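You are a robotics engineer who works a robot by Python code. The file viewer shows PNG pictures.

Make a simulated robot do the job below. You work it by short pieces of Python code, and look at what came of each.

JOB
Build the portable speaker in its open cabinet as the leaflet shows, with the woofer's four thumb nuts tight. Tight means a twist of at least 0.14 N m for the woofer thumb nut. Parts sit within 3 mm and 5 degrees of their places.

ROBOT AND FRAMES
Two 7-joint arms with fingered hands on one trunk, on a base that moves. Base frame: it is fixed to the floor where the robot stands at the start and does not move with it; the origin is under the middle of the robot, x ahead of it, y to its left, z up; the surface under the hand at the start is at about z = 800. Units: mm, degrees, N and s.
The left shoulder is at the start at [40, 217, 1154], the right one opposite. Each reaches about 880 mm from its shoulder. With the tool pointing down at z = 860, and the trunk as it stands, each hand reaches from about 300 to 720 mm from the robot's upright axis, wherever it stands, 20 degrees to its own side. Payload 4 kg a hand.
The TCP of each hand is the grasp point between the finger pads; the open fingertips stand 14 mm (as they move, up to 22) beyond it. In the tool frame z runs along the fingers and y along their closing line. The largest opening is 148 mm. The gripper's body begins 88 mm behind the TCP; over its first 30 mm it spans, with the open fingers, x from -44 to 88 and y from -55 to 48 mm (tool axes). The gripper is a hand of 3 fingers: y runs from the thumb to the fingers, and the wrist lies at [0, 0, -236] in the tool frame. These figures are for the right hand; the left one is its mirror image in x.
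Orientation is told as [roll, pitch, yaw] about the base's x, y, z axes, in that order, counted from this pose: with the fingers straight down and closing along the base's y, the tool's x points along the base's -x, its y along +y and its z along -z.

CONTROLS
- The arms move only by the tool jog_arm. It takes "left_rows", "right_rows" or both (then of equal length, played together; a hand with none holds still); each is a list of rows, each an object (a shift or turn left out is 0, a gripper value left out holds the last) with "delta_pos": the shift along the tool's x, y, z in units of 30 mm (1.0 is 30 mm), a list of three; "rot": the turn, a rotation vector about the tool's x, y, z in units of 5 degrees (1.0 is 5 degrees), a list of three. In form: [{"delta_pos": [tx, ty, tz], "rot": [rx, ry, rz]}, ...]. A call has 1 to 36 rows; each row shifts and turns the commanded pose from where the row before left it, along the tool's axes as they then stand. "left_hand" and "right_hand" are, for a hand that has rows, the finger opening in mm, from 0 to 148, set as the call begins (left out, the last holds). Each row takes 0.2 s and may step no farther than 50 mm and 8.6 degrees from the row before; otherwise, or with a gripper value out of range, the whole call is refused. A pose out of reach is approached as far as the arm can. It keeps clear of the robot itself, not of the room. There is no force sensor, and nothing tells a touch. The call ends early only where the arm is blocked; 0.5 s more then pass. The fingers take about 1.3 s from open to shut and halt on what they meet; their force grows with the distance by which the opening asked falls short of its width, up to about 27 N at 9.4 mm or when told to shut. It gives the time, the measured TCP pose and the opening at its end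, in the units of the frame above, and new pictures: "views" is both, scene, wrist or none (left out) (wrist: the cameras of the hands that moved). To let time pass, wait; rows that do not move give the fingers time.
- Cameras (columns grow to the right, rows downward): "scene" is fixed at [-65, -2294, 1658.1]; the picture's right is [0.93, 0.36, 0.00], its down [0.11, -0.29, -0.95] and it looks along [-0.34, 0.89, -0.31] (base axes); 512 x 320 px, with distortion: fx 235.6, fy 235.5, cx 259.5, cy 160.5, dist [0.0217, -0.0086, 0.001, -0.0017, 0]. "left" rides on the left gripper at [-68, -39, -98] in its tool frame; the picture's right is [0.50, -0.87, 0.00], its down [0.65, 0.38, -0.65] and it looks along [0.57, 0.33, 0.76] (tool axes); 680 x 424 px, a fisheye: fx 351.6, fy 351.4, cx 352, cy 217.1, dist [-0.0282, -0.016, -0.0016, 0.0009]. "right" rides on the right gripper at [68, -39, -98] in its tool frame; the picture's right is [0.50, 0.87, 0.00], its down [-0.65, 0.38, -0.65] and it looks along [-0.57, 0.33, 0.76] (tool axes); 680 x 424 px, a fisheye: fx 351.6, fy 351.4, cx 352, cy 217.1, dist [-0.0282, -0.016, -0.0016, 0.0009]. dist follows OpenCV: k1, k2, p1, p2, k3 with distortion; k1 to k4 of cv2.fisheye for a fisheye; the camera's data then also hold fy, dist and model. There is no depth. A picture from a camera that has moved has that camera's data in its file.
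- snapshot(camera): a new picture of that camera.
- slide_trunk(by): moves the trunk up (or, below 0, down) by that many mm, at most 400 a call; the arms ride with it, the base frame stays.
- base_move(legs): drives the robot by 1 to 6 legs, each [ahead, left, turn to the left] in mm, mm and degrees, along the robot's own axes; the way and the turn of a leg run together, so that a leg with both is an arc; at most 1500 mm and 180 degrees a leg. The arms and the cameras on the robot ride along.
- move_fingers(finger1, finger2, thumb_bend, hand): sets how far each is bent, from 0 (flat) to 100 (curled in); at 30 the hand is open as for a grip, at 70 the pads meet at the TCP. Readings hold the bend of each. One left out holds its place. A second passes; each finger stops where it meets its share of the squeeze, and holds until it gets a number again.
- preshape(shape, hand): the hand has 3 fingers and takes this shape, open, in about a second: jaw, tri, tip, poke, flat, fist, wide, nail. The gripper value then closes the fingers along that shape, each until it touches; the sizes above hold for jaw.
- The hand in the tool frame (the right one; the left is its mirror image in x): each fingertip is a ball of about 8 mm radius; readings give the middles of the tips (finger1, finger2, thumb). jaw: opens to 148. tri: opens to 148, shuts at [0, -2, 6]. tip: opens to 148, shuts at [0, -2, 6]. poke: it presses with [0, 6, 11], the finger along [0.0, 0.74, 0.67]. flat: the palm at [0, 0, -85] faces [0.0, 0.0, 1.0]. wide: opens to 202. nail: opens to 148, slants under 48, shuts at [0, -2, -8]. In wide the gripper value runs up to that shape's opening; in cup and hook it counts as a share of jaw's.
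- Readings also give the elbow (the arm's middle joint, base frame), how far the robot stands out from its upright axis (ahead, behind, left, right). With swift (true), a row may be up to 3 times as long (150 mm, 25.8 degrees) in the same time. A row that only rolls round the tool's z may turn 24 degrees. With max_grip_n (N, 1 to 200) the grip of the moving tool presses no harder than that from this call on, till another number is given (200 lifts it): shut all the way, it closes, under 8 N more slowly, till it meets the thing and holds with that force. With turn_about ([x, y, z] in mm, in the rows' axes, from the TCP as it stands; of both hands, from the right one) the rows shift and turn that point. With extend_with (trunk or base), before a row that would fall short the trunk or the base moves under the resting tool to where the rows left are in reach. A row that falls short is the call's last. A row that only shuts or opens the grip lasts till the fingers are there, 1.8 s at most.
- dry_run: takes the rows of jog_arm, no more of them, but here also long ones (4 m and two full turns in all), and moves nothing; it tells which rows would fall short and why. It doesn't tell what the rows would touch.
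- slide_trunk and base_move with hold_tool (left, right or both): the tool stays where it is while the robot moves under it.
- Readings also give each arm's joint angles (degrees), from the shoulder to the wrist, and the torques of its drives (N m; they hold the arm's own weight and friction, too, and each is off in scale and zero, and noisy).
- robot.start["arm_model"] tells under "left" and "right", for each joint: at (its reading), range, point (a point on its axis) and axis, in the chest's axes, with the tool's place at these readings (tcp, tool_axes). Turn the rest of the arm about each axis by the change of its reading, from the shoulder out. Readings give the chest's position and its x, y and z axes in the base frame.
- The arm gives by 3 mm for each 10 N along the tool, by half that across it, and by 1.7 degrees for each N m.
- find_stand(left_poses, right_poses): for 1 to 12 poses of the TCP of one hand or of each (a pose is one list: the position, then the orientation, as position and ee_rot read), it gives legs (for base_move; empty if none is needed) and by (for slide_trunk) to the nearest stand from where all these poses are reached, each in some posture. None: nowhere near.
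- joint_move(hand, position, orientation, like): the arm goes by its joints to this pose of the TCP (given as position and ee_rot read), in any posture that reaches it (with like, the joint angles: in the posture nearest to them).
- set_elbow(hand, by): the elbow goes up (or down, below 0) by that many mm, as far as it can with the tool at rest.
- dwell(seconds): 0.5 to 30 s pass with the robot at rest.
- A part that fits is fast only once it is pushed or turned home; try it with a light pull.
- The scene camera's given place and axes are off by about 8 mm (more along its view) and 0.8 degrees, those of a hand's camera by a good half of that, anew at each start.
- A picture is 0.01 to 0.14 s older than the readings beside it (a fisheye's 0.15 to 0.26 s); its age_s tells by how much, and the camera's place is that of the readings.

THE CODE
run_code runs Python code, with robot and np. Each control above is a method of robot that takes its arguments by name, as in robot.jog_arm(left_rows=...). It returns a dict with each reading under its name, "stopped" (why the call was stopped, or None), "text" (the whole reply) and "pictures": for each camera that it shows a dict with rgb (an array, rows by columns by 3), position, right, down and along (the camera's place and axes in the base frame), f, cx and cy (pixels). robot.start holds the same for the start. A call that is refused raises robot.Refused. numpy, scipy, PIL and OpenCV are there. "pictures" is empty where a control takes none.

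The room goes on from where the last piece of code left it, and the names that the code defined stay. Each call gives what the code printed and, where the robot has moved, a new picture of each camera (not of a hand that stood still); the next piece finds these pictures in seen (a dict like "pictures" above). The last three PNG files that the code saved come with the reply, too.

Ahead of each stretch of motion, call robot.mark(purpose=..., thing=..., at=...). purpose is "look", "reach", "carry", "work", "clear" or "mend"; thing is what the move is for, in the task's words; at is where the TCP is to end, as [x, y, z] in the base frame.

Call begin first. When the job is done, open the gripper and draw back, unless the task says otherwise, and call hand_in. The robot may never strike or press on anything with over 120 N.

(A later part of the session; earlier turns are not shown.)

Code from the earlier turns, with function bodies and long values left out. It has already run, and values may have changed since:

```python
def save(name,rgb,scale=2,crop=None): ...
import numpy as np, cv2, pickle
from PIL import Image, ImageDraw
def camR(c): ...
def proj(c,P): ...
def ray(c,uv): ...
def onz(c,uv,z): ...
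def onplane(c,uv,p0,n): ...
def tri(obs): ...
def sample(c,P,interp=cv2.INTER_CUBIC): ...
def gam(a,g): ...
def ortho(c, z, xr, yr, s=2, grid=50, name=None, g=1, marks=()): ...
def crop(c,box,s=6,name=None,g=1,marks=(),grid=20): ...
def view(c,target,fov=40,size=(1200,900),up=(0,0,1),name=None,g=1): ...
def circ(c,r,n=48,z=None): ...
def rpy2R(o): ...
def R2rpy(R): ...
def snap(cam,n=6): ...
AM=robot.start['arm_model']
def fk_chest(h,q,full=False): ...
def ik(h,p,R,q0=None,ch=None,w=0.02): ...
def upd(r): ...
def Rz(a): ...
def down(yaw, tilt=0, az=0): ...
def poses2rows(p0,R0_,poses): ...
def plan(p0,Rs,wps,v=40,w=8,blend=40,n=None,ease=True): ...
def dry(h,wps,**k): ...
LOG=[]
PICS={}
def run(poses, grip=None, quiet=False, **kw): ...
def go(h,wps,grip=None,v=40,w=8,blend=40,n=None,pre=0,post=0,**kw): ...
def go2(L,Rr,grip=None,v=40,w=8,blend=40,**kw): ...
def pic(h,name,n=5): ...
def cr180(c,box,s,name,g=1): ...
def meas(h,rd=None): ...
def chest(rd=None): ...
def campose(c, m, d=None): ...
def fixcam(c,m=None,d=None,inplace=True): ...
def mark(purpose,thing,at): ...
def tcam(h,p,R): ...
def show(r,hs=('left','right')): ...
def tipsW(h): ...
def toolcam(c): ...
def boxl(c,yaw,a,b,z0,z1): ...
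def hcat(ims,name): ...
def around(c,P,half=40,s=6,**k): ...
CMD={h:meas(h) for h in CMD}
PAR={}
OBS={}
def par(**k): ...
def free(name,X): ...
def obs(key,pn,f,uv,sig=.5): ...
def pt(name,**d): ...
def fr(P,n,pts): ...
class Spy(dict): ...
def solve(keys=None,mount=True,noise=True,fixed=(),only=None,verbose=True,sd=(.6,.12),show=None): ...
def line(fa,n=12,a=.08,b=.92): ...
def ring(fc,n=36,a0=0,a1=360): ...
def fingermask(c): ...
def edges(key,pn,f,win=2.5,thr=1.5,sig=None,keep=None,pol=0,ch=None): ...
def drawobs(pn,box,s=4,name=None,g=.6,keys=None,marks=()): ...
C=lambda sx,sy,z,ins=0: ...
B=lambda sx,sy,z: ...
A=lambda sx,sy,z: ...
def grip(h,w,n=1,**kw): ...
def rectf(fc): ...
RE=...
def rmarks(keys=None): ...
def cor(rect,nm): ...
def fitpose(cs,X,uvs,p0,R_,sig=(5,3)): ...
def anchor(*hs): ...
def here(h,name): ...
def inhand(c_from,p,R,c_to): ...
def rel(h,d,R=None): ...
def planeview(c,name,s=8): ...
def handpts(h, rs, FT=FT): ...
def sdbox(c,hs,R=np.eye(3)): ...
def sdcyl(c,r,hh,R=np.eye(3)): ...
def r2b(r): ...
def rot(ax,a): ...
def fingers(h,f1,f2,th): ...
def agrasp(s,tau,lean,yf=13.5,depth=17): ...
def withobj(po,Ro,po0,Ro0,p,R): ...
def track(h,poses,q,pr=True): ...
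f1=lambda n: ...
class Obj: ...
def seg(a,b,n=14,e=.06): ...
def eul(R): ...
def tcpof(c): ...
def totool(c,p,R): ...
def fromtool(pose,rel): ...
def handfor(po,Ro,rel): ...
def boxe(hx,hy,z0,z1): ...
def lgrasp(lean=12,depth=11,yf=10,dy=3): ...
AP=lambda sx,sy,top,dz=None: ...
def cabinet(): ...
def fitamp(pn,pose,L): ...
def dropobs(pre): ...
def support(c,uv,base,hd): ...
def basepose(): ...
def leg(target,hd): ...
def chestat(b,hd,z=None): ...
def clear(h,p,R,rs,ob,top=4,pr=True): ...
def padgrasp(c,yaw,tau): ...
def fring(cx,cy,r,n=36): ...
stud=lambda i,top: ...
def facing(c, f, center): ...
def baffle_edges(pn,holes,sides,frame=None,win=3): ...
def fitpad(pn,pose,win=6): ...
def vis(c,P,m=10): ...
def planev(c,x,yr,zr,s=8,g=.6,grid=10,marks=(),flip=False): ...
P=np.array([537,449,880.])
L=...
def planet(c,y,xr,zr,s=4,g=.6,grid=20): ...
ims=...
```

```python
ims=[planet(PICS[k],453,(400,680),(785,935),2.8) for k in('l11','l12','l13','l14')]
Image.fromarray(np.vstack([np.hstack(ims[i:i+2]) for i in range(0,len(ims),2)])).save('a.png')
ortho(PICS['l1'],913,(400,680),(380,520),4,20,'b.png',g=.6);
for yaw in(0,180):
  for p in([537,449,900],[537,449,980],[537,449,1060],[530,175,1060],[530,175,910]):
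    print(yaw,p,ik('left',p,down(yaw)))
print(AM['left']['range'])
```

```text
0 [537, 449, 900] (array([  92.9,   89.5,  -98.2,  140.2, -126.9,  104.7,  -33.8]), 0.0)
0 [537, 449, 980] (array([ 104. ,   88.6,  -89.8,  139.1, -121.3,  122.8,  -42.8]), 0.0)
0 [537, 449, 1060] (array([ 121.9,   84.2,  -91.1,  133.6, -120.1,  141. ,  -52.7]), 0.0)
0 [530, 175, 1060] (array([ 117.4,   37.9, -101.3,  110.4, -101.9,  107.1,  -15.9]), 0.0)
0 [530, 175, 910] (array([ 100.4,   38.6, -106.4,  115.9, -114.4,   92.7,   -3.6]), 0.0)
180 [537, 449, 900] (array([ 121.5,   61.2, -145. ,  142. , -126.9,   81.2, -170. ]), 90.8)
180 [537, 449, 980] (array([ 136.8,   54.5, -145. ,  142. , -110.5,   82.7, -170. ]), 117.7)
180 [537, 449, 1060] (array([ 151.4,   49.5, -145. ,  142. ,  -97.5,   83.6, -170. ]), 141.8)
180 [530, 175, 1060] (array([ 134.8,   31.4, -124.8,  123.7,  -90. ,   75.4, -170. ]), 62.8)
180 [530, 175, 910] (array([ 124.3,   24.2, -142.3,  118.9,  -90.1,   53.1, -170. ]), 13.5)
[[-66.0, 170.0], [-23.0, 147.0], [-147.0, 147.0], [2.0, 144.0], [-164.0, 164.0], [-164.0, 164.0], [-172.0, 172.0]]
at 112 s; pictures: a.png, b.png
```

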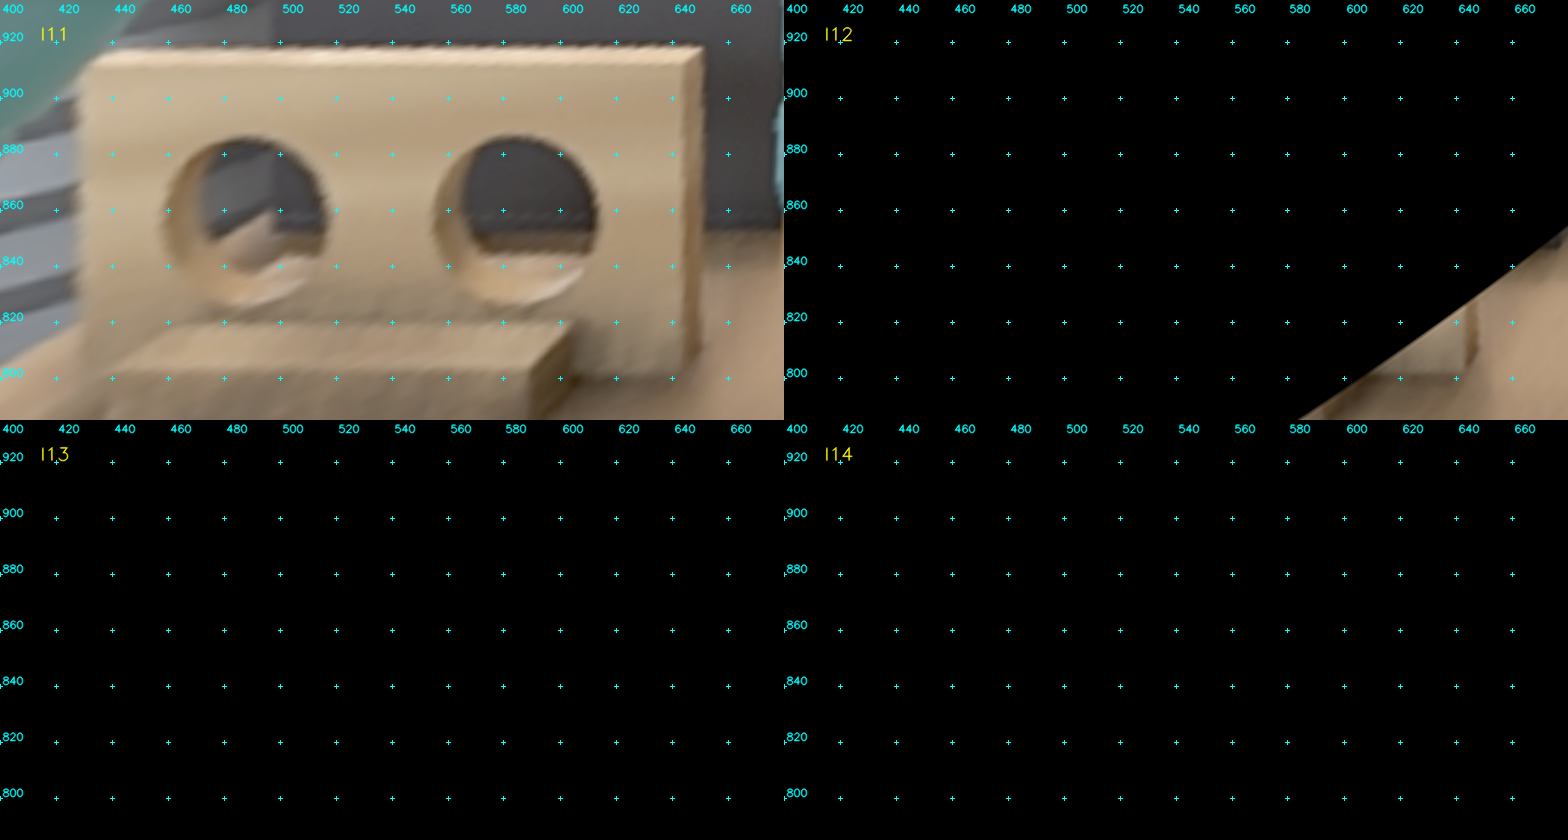

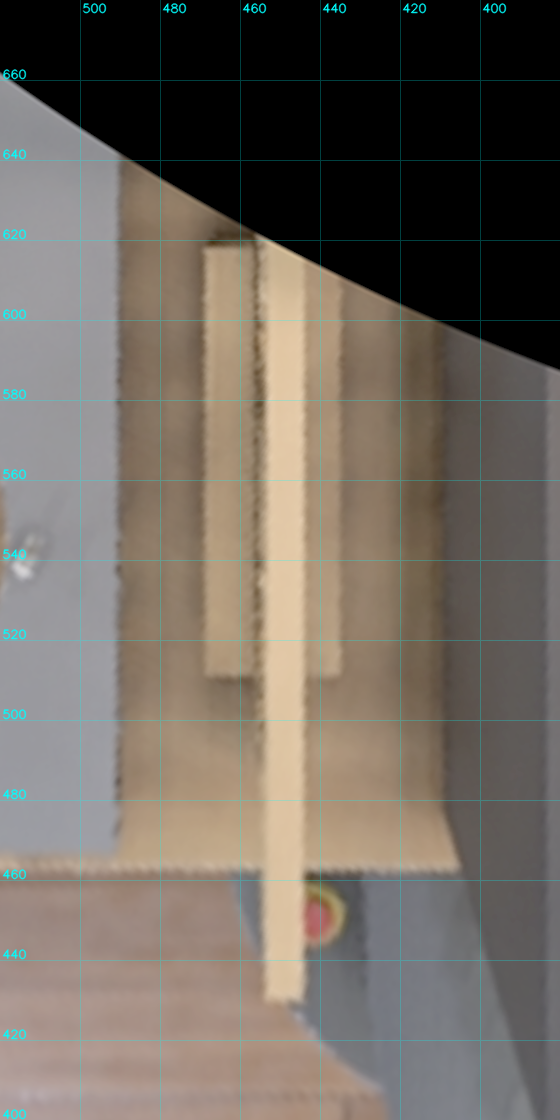

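```python
anchor('left')
wp=[([534,330,1000],down(0,14,90)),([536.5,452,985],down(0)),([536.5,452,955],down(0))]
print(R2rpy(CMD['left'][1]),R2rpy(down(0,14,90)))
r=dry('left',wp+[([536.5,452,895],down(0))])
if 'every row' in r['text']:
    mark('reach','brace',[536.5,452,895])
    go('left',wp,grip=44)
    l21=pic('left','l21')
    crop(l21,(0,0,680,424),2,'a.png',g=.6,marks=boxl([536.5,448.7],0,215,9,802.8,912.5),grid=0)
```

```text
[-3.22000000e+01  1.27222187e-14 -3.00000000e-01] [14.  0.  0.]
14 rows: every row is in reach
left fingertips at the last pose, as now bent (base frame): [[536.0, 603.0, 904.0], [349.0, 571.0, 904.0], [453.0, 530.0, 890.0]]
left [532.  448.8 954.3] [ 0.  -0.1  0.1] err [-4.5 -3.2 -0.7] [ 0.  -0.1  0.1] w 55.9 bend [58.0, 58.0, 52.0] tips [[-26.8, 14.5, 6.2], [26.3, 14.9, 5.8], [0.5, -41.2, 6.9]] 
  q [121.3, 90.0, -111.6, 141.9, -122.4, 118.1, -39.2] tq [5.66, -5.43, 6.34, 0.24, -0.24, -0.1, 0.25]
clock 115.3 chest [  90.   312.4 1152.3]
at 115 s; pictures: scene, left, a.png
```

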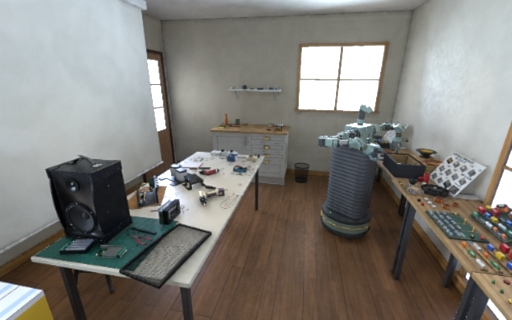

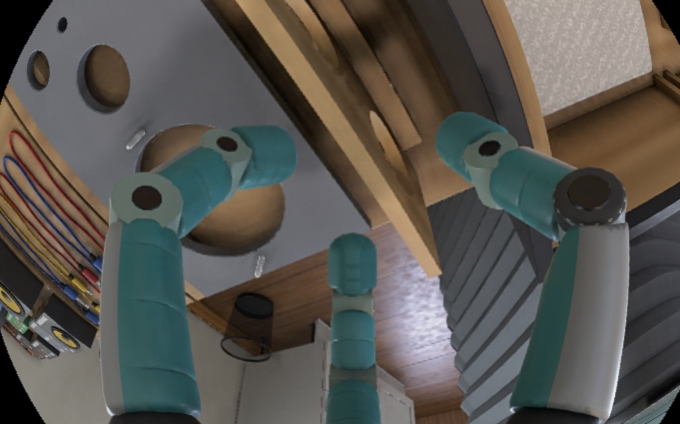

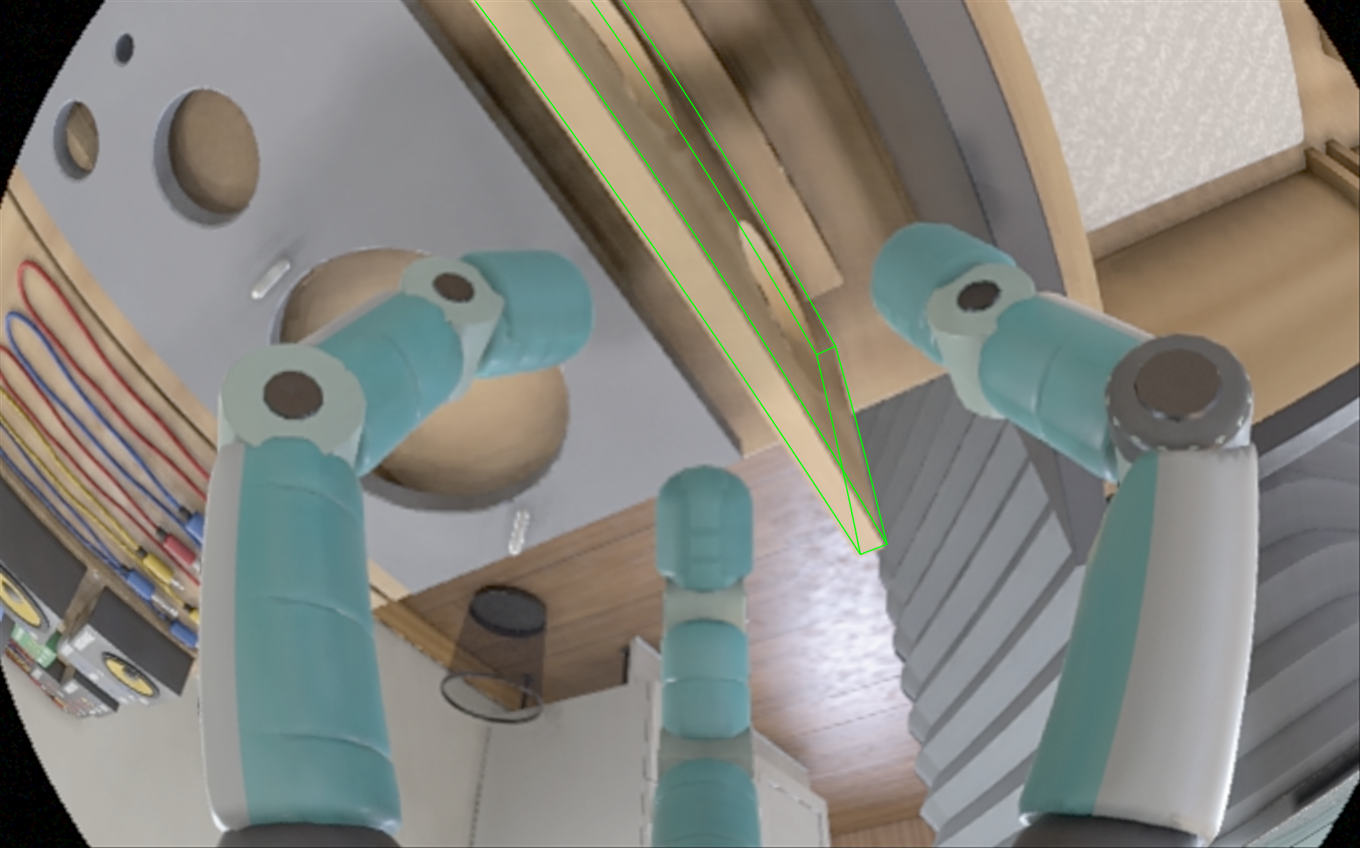

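```python
r=robot.snapshot(camera='left'); print(r['text'][:900]); print(LOG[-1][:900])
import dis
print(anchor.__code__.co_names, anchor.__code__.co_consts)
```

```text
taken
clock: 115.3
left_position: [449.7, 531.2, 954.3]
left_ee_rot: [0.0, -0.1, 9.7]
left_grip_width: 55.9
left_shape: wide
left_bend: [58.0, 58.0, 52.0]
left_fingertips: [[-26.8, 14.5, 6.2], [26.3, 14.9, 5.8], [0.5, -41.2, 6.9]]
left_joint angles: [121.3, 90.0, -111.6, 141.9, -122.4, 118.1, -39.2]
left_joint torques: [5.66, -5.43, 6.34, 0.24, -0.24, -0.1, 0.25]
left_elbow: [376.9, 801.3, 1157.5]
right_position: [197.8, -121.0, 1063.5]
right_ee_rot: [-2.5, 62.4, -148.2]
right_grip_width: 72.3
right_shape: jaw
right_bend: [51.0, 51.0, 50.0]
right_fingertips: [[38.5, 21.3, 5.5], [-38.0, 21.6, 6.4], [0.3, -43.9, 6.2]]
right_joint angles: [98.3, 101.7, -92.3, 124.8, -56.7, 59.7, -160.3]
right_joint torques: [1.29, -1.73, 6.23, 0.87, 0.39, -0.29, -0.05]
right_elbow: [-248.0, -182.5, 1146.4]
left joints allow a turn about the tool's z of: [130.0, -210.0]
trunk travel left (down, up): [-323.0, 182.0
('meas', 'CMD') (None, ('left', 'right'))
at 115 s; pictures: none, as the robot has not moved
```

```python
for k,c in PICS.items():
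    if 'tips' in c and k in('r4','r5','r6','r9','r10','r16','r17','r18','r19','r20','l3','l4','l5','l6','l9','l10'): print(k,c['tips'])
par(brL=(107.4,.5),brT=(4.5,.3),brH=(110,.7),brhx=(48.3,2),brhr=(30,1))
def brE(a,b,n=14): return lambda P:seg(np.array(a)*[P['brL'],P['brT'],P['brH']],np.array(b)*[P['brL'],P['brT'],P['brH']],n)
def brH_(sx,sy,a0=0,a1=360,n=30):
    t=np.radians(np.linspace(a0,a1,n))
    return lambda P:np.stack([sx*P['brhx']+P['brhr']*np.cos(t),np.full(n,sy*P['brT']),-P['brH']/2+P['brhr']*np.sin(t)],1)
BR=Obj('brace0',[536.5,448.7,912.5],np.eye(3),(3,1))
for it in range(2):
    w=2.5 if it==0 else 1.5
    BR.edge('tl','l21',brE([-1,1,0],[.3,1,0],24),win=w); BR.edge('tr','l21',brE([-1,-1,0],[.3,-1,0],24),win=w)
    BR.edge('tn','l21',brE([-1,-.8,0],[-1,.8,0],4),win=w); BR.edge('nr','l21',brE([-1,-1,0],[-1,-1,-1],14),win=w)
    BR.edge('h1','l21',brH_(-1,-1,190,350,12),win=w)
    BR.edge('tl','l11',brE([-.9,1,0],[1,1,0]),win=w);BR.edge('tr','l11',brE([-.9,-1,0],[1,-1,0]),win=w)
    BR.edge('fl','l11',brE([1,1,0],[1,1,-1]),win=w);BR.edge('fr','l11',brE([1,-1,0],[1,-1,-1]),win=w);BR.edge('nl','l11',brE([-1,1,-.1],[-1,1,-.8]),win=w)
    BR.edge('h1','l11',brH_(-1,1,-30,120,10),win=w);BR.edge('h2','l11',brH_(1,1,-30,120,10),win=w);BR.edge('bl','l11',brE([.7,1,-1],[1,1,-1],5),win=w)
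    BR.edge('tl','l1',brE([-1,1,0],[-.3,1,0]),win=w);BR.edge('tr','l1',brE([-1,-1,0],[.6,-1,0]),win=w);BR.edge('tn','l1',brE([-1,-.8,0],[-1,.8,0],4),win=w)
    BR.fit(extra=('brL','brT','brH','brhx','brhr'),verbose=it==1)
print(BR.pose()[0],eul(BR.pose()[1]))
hcat([drawobs('l21',(220,0,480,300),3,keys=lambda k:k[0].startswith('brace0')),drawobs('l11',tuple(int(x) for x in np.r_[proj(PICS['l11'],[537,449,860])-80,proj(PICS['l11'],[537,449,860])+80]),5,keys=lambda k:k[0].startswith('brace0'))],'a.png')
```

```text
r4 [[40.8, 23.7, 5.5], [-40.9, 24.0, 6.0], [0.1, -49.1, 5.2]]
r5 [[20.4, 16.1, 4.2], [-21.2, 15.6, 4.2], [-0.1, -37.7, 6.2]]
r6 [[20.6, 16.2, 3.8], [-21.2, 15.6, 4.2], [0.0, -37.9, 6.6]]
r9 [[20.6, 16.2, 3.8], [-19.6, 15.6, 3.2], [-0.1, -37.5, 5.7]]
r10 [[37.4, 22.4, 5.3], [-36.9, 22.0, 6.0], [0.3, -43.5, 5.8]]
r16 [[30.3, 17.3, 5.6], [-29.3, 17.5, 6.6], [0.6, -51.5, 6.7]]
r17 [[20.9, 18.0, 11.5], [-23.1, 19.1, 12.2], [-0.2, -36.1, 7.0]]
r18 [[19.9, 19.9, 11.0], [-25.6, 18.6, 11.0], [-0.7, -34.1, 6.0]]
r19 [[19.9, 19.9, 11.0], [-25.6, 18.6, 11.0], [-0.7, -34.1, 6.0]]
l3 [[-14.4, 9.0, 5.6], [15.3, 8.6, 5.5], [0.3, -78.2, 5.7]]
r20 [[19.9, 19.9, 11.0], [-25.6, 18.6, 11.0], [-0.7, -34.1, 6.0]]
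l4 [[-9.7, 9.6, 8.6], [10.2, 9.9, 7.5], [0.9, -56.0, 7.6]]
l5 [[-10.0, 8.5, 8.5], [10.3, 8.8, 7.7], [0.9, -56.0, 7.6]]
l6 [[-10.0, 8.5, 8.5], [10.3, 8.8, 7.7], [0.9, -56.0, 7.6]]
l9 [[-9.7, 9.3, 7.0], [9.8, 8.8, 8.2], [0.9, -56.0, 7.6]]
l10 [[-12.4, 8.3, 5.8], [12.9, 7.4, 5.9], [-0.3, -67.5, 6.0]]
brH=110.9(0.4) brL=107.2(0.2) brT=4.6(0.1) brace0_rx=-0.2(0.1) brace0_ry=0.3(0.1) brace0_rz=-0.1(0.1) brace0_x=537.3(0.2) brace0_y=449.4(0.1) brace0_z=913.2(0.2) brhr=29.5(0.2) brhx=47.9(0.3)

rms 0.34 bad: [(('brace0:tr', 'l1'), 0.8)]
[537.28694419 449.36841691 913.23471526] [-0.18  0.28 -0.15]
at 115 s; pictures: a.png
```

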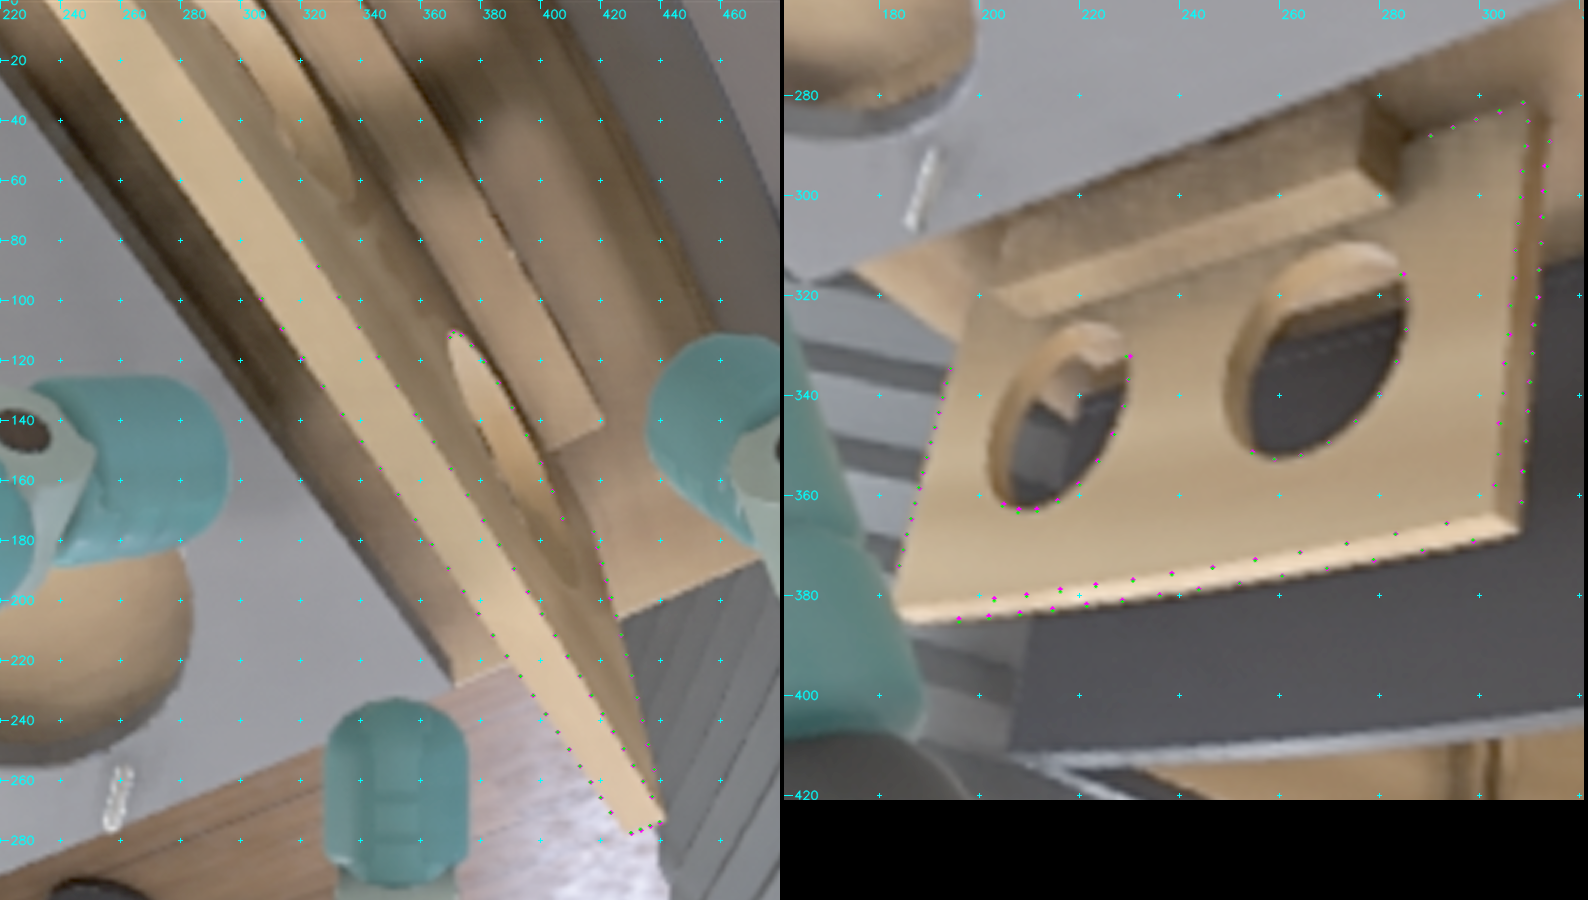

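```python
p,R=CMD['left']
go('left',[(p+[3.5,1.5,-22],R),(p+[4,1.5,-59],R)],v=25)
print(tipsW('left').round(1))
```

```text
left [537.6 453.  897.4] [-1.  -0.1  0.1] err [-2.9 -0.5  1.4] [-1.  -0.1  0.1] w 43.3 bend [58.0, 58.0, 58.0] tips [[-26.8, 14.5, 6.2], [26.3, 14.9, 5.8], [-0.2, -29.1, 5.8]] 
  q [112.6, 91.6, -117.0, 141.1, -127.0, 104.8, -34.8] tq [4.06, -4.42, 5.09, 1.16, -0.17, -0.62, 0.19]
clock 117.0 chest [  89.1  313.5 1152.7]
[[564.4 467.4 891. ]
 [511.3 467.7 891.3]
 [537.8 423.8 892.1]]
at 117 s; pictures: scene, left
```

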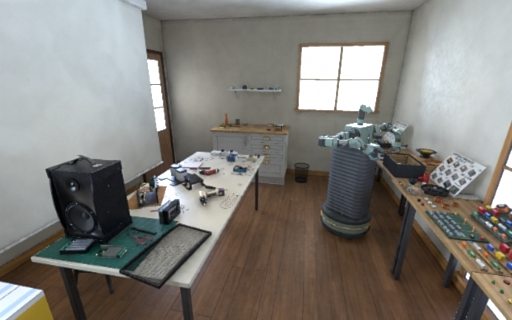

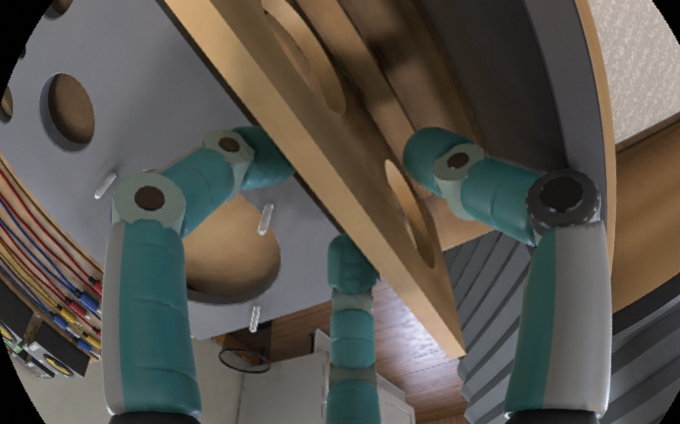

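```python
p,R=CMD['left']
R2=rot([1,0,0],.8)@R
r=run({'left':[(p+[0,-1,0],R2)]+[(p+[0,-1,0],R2)]*4},{'left':0},max_grip_n=200)
print(tipsW('left').round(1))
l22=pic('left','l22')
def fitbrace(pn,p,R,name=None,sig=(4,2),wins=(4,2,1.5),bottom=False):
    o=Obj('br'+pn,p,R,sig)
    for w in wins:
        o.edge('tl',pn,brE([-1,1,0],[.5,1,0],30),win=w); o.edge('tr',pn,brE([-1,-1,0],[.5,-1,0],30),win=w)
        o.edge('tn',pn,brE([-1,-.8,0],[-1,.8,0],4),win=w); o.edge('nr',pn,brE([-1,-1,0],[-1,-1,-1],14),win=w)
        o.edge('h1',pn,brH_(-1,-1,170,370,16),win=w); o.edge('h2',pn,brH_(1,-1,170,370,16),win=w)
        if bottom: o.edge('bt',pn,brE([-1,-1,-1],[.8,-1,-1],24),win=w)
        o.fit()
    print(pn,o.pose()[0].round(1),eul(o.pose()[1]))
    if name: drawobs(pn,(140,0,520,400),3,name,keys=lambda k:k[0].startswith(o.n+':'))
    return o
o=fitbrace('l22',*BR.pose(),name='a.png')
```

```text
left [536.8 451.5 894.3] [ 0.7 -0.1  0.1] err [-3.7 -1.  -1.7] [-0.1 -0.1  0.1] w 10.9 bend [65.0, 68.0, 67.0] tips [[-13.9, 8.4, 5.7], [7.8, 6.9, 7.4], [-0.2, -15.0, 5.9]] 
  q [112.0, 89.9, -117.5, 141.1, -127.8, 105.5, -33.6] tq [6.15, -4.07, 6.29, 0.73, -0.23, -0.15, 0.18]
clock 118.7 chest [  88.9  311.8 1152.4]
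[[550.7 460.  888.7]
 [529.  458.5 887. ]
 [537.1 436.6 888.2]]
l22 [537.6 446.5 915.4] [ 1.48 -0.28 -0.24]
at 119 s; pictures: scene, left, a.png
```

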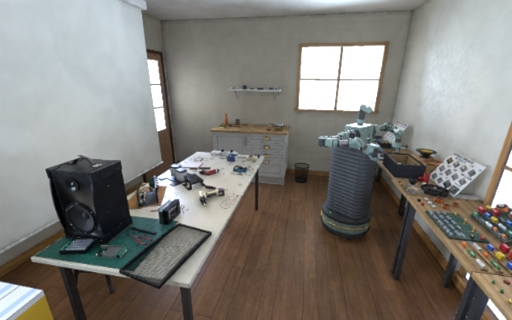

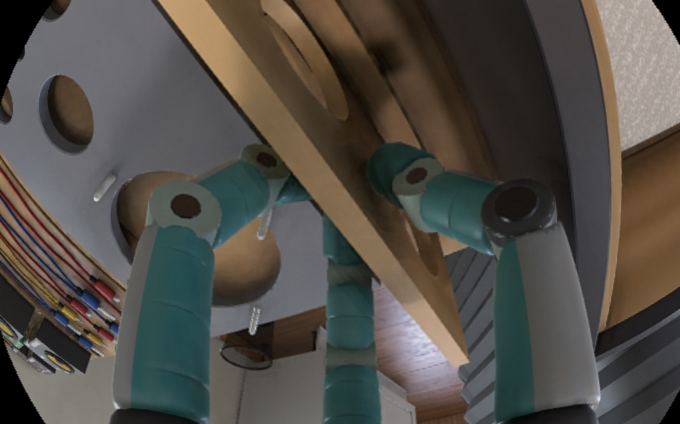

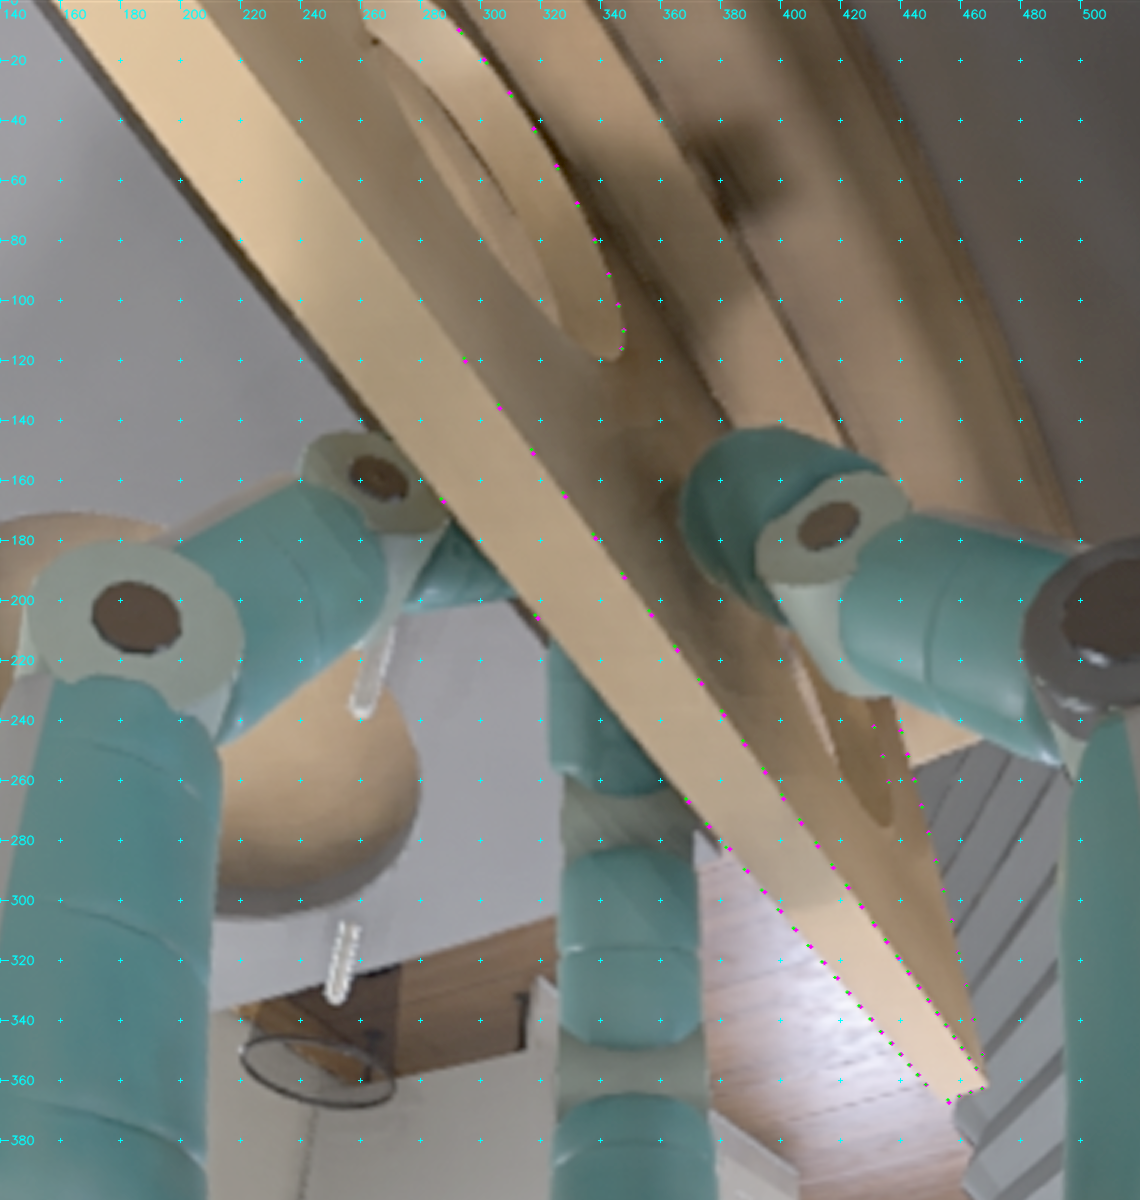

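```python
relB=totool(l22,*o.pose()); print(relB[0].round(1))
p,R=CMD['left']
mark('carry','brace',[530,180,906])
go('left',[(p+[0,0,35],R)],v=20)
l23=pic('left','l23')
o=fitbrace('l23',*fromtool(tcpof(l23),relB),name='a.png',bottom=True)
relB2=totool(l23,*o.pose()); print(relB2[0].round(1),eul(relB2[1]@relB[1].T))
wp=[([536,450,1060],down(0)),([531,180,1060],down(0))]
dry('left',wp)
```

```text
[ -0.8  -4.7 -21.2]
left [540.5 451.9 929.2] [ 0.6 -0.1  0.1] err [ 0.  -0.6 -1.8] [-0.2 -0.1  0.1] w 11.5 bend [71.0, 71.0, 66.0] tips [[-6.5, 6.0, 1.0], [3.1, 6.2, 4.5], [-0.1, -13.3, 5.3]] 
  q [115.4, 90.0, -112.1, 140.9, -124.9, 113.2, -37.8] tq [7.11, -4.04, 6.59, 1.3, -0.12, 0.08, 0.26]
clock 120.3 chest [  89.2  311.9 1152.4]
l23 [538.7 446.  949.8] [ 1.8  -0.45 -2.01]
[  1.8  -5.7 -20.7] [-0.42 -0.18  1.77]
12 rows: every row is in reach
left fingertips at the last pose, as now bent (base frame): [[497.0, 272.0, 1057.0], [487.0, 271.0, 1055.0], [494.0, 253.0, 1054.0]]
at 120 s; pictures: scene, left, a.png
```

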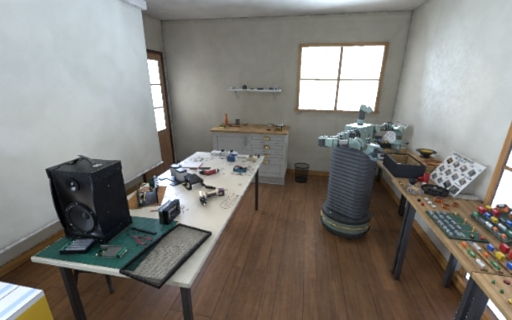

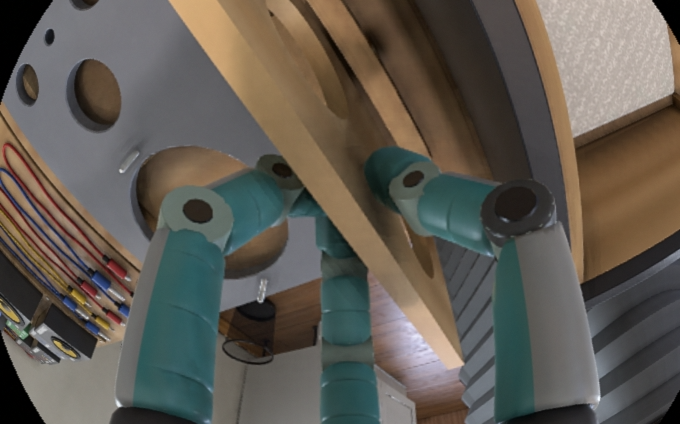

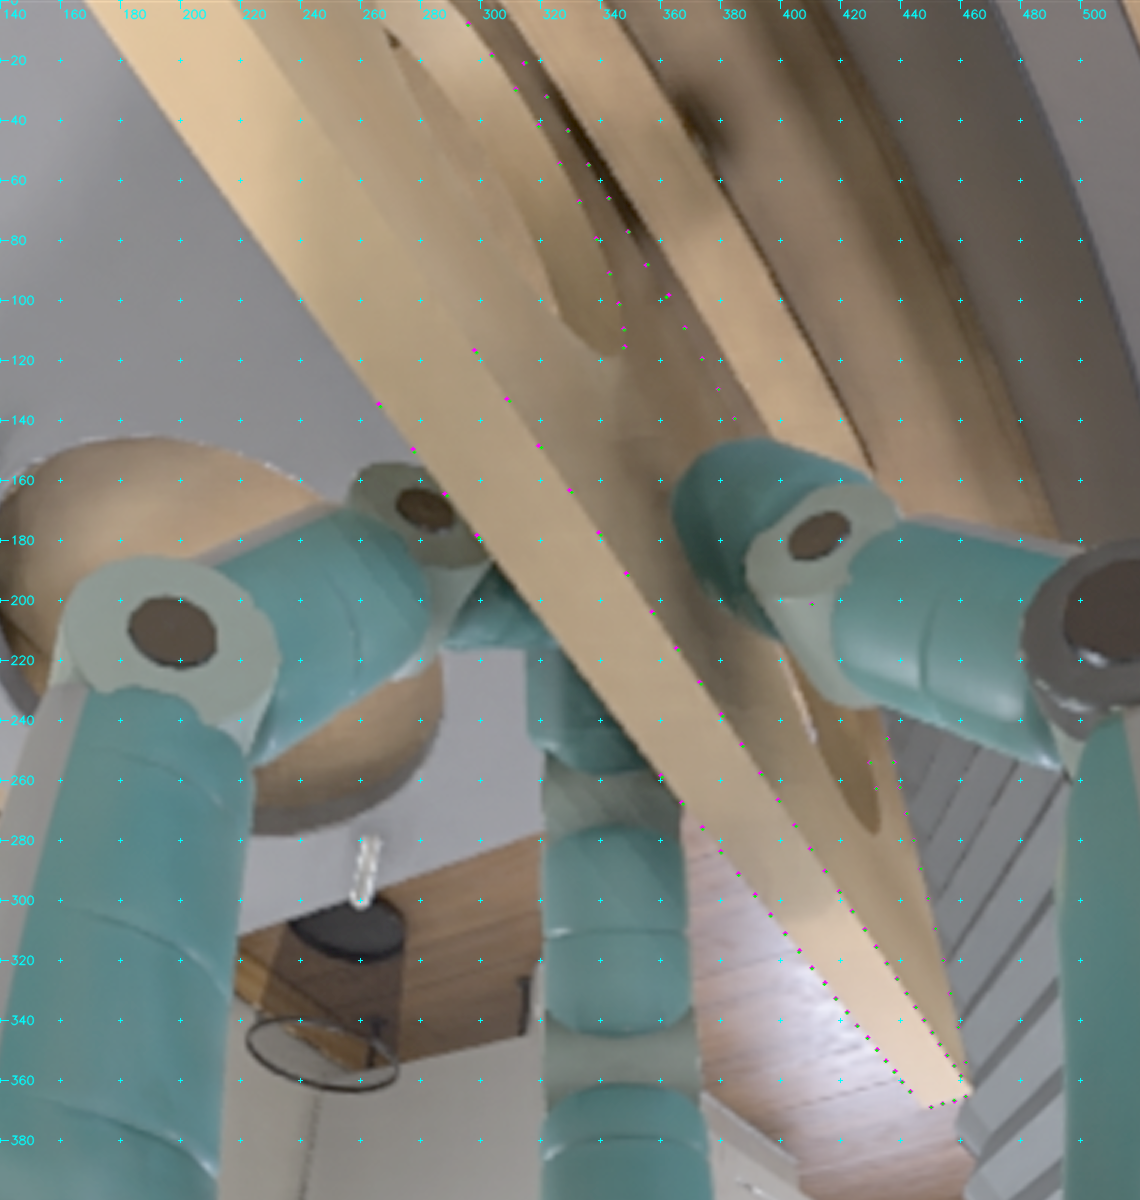

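```python
anchor('left')
slot=np.array([530.1,175.4])
Rb_=Rz(-.2)@rot([0,1,0],-2.0)
print('near corner z offset',(Rb_@[-107,0,-110]).round(1),(Rb_@[107,0,-110]).round(1))
pT,RT=handfor([slot[0]-2.5,slot[1],935+110+14],Rb_,relB2); print(pT.round(1),R2rpy(RT).round(1))
p,R=CMD['left']
wp=[([538,450,1062],R),([pT[0],pT[1]+60,1062],RT),(pT,RT)]
r=dry('left',wp)
if 'every row' in r['text']:
    go('left',wp,v=35,blend=30)
    l24=pic('left','l24')
    o=fitbrace('l24',*fromtool(tcpof(l24),relB2),name='a.png',bottom=True)
    relB3=totool(l24,*o.pose()); print(relB3[0].round(1),eul(relB3[1]@relB2[1].T))
    crop(l24,(0,0,680,424),2,'b.png',g=.6,grid=0)
```

```text
near corner z offset [-103.1    0.4 -113.7] [ 110.8   -0.4 -106.2]
[ 529.8  180.7 1038.3] [-1.3 -1.6  1.9]
13 rows: every row is in reach
left fingertips at the last pose, as now bent (base frame): [[496.0, 273.0, 1036.0], [486.0, 271.0, 1034.0], [493.0, 253.0, 1033.0]]
left [ 525.7  180.3 1039.9] [-1.1 -1.6  2. ] err [-4.1 -0.4  1.6] [ 0.2 -0.   0.1] w 11.1 bend [71.0, 71.0, 66.0] tips [[-6.5, 6.0, 1.0], [2.9, 4.9, 3.9], [-0.1, -13.3, 5.3]] 
  q [112.5, 39.9, -95.5, 115.9, -108.3, 109.9, -10.0] tq [15.63, -0.88, 7.82, -1.2, -0.31, -0.23, 0.14]
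clock 123.7 chest [  90.7  311.9 1150.8]
l24 [ 519.7  175.3 1057.3] [-0.05 -7.23 -0.85]
[  5.7  -5.  -17.5] [ 0.41 -5.19  0.84]
at 124 s; pictures: scene, left, a.png, b.png
```

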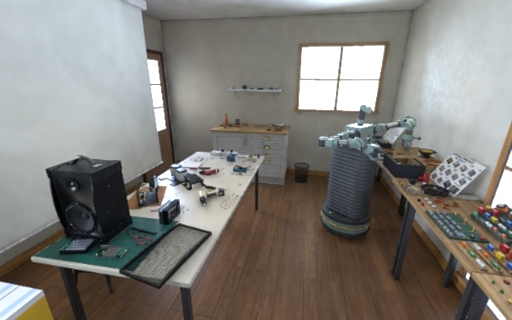

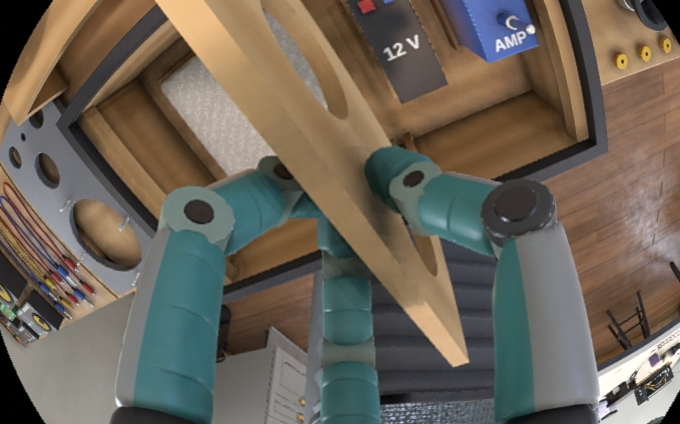

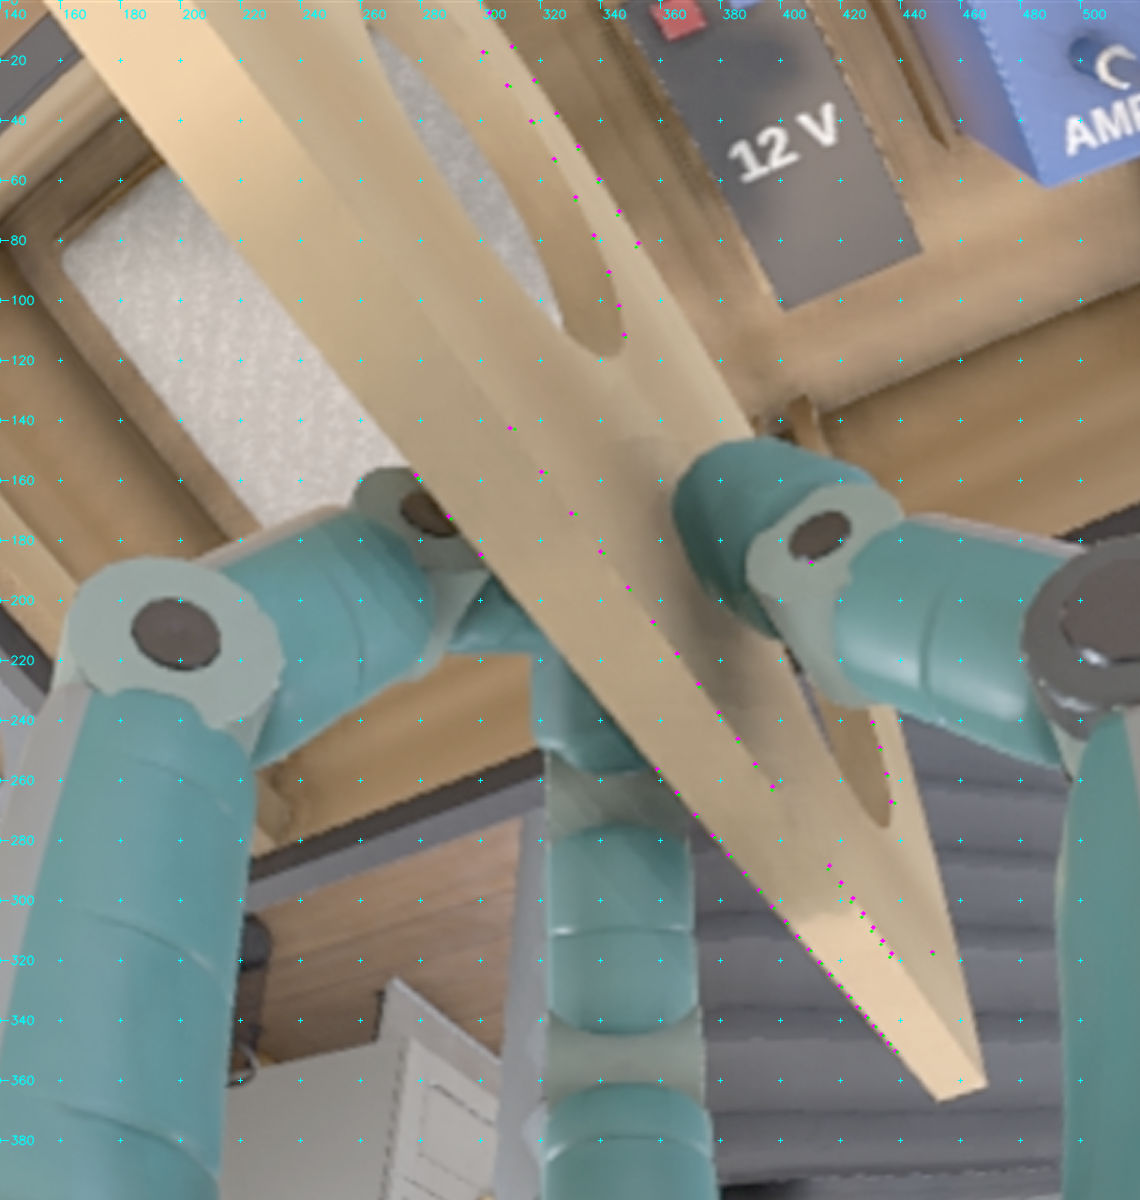

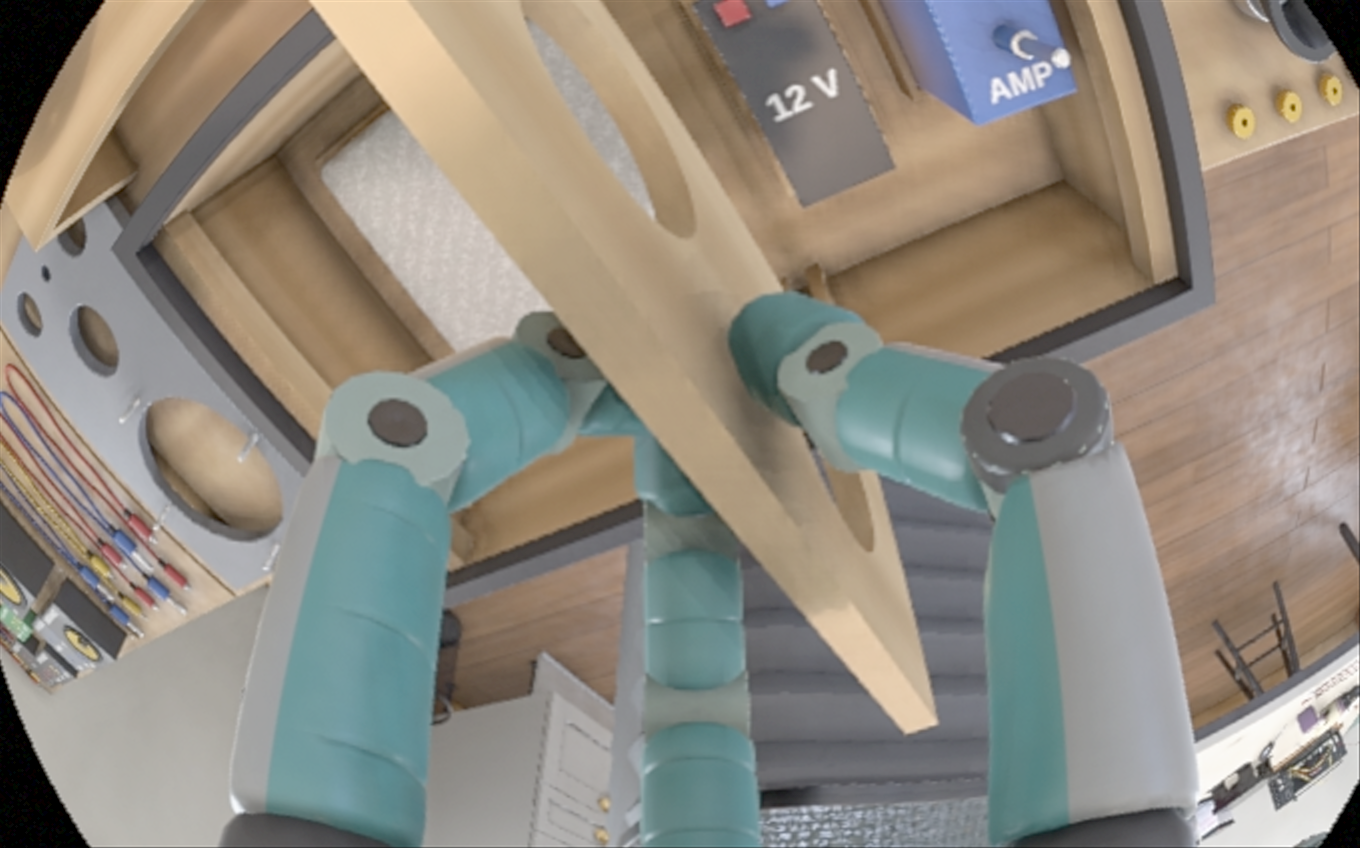

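```python
print(type(RE),list(RE.keys()) if isinstance(RE,dict) else len(RE)); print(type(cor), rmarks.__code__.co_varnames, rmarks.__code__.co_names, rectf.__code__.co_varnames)
print([k for k in OBS if k[1]=='l10'], [k for k in OBS if k[1]=='l16'])
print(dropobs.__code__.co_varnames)
def fitbrace(pn,p,R,name=None,sig=(3,1.5),wins=(2,1.5,1.2),bottom=True,cn=None,ext=()):
    o=Obj('br'+pn,p,R,sig)
    if cn is not None:
        o.pts(pn,[(lambda P:np.array([[-P['brL'],P['brT'],0]]),cn[0]),(lambda P:np.array([[-P['brL'],-P['brT'],0]]),cn[1])],1.0); o.fit()
    for w in wins:
        o.edge('tl',pn,brE([-1,1,0],[.2,1,0],16),win=w); o.edge('tl2',pn,brE([.33,1,0],[.64,1,0],16),win=w*1.5); o.edge('tr',pn,brE([-1,-1,0],[-.4,-1,0],12),win=w)
        o.edge('tn',pn,brE([-1,-.8,0],[-1,.8,0],4),win=w); o.edge('nr',pn,brE([-1,-1,0],[-1,-1,-.85],14),win=w)
        o.edge('h1',pn,brH_(-1,-1,100,200,8),win=w); o.edge('h2',pn,brH_(1,-1,130,290,16),win=w); o.edge('h2b',pn,brH_(1,1,190,280,10),win=w)
        if bottom: o.edge('bt',pn,brE([-.3,-1,-1],[.5,-1,-1],14),win=w)
        o.fit(extra=ext)
    print(pn,o.pose()[0].round(1),eul(o.pose()[1]))
    if name: drawobs(pn,(140,0,520,400),3,name,keys=lambda k:k[0].startswith(o.n+':'))
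    return o
o=fitbrace('l24',*fromtool(tcpof(l24),relB2),name='a.png',cn=[(452.7,367.2),(468.7,362)],wins=(3,2,1.5,1.2))
relB3=totool(l24,*o.pose()); print(relB3[0].round(1),eul(relB3[1]@relB2[1].T))
```

```text
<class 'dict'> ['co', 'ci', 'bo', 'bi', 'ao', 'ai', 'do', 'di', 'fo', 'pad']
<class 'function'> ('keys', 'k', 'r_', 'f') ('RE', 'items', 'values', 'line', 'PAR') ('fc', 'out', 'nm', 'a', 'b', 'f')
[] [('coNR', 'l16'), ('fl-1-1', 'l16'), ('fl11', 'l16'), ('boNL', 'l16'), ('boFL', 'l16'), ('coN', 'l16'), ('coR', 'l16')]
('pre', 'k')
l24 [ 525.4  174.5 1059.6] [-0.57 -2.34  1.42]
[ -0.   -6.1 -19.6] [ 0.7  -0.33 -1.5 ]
at 124 s; pictures: a.png
```

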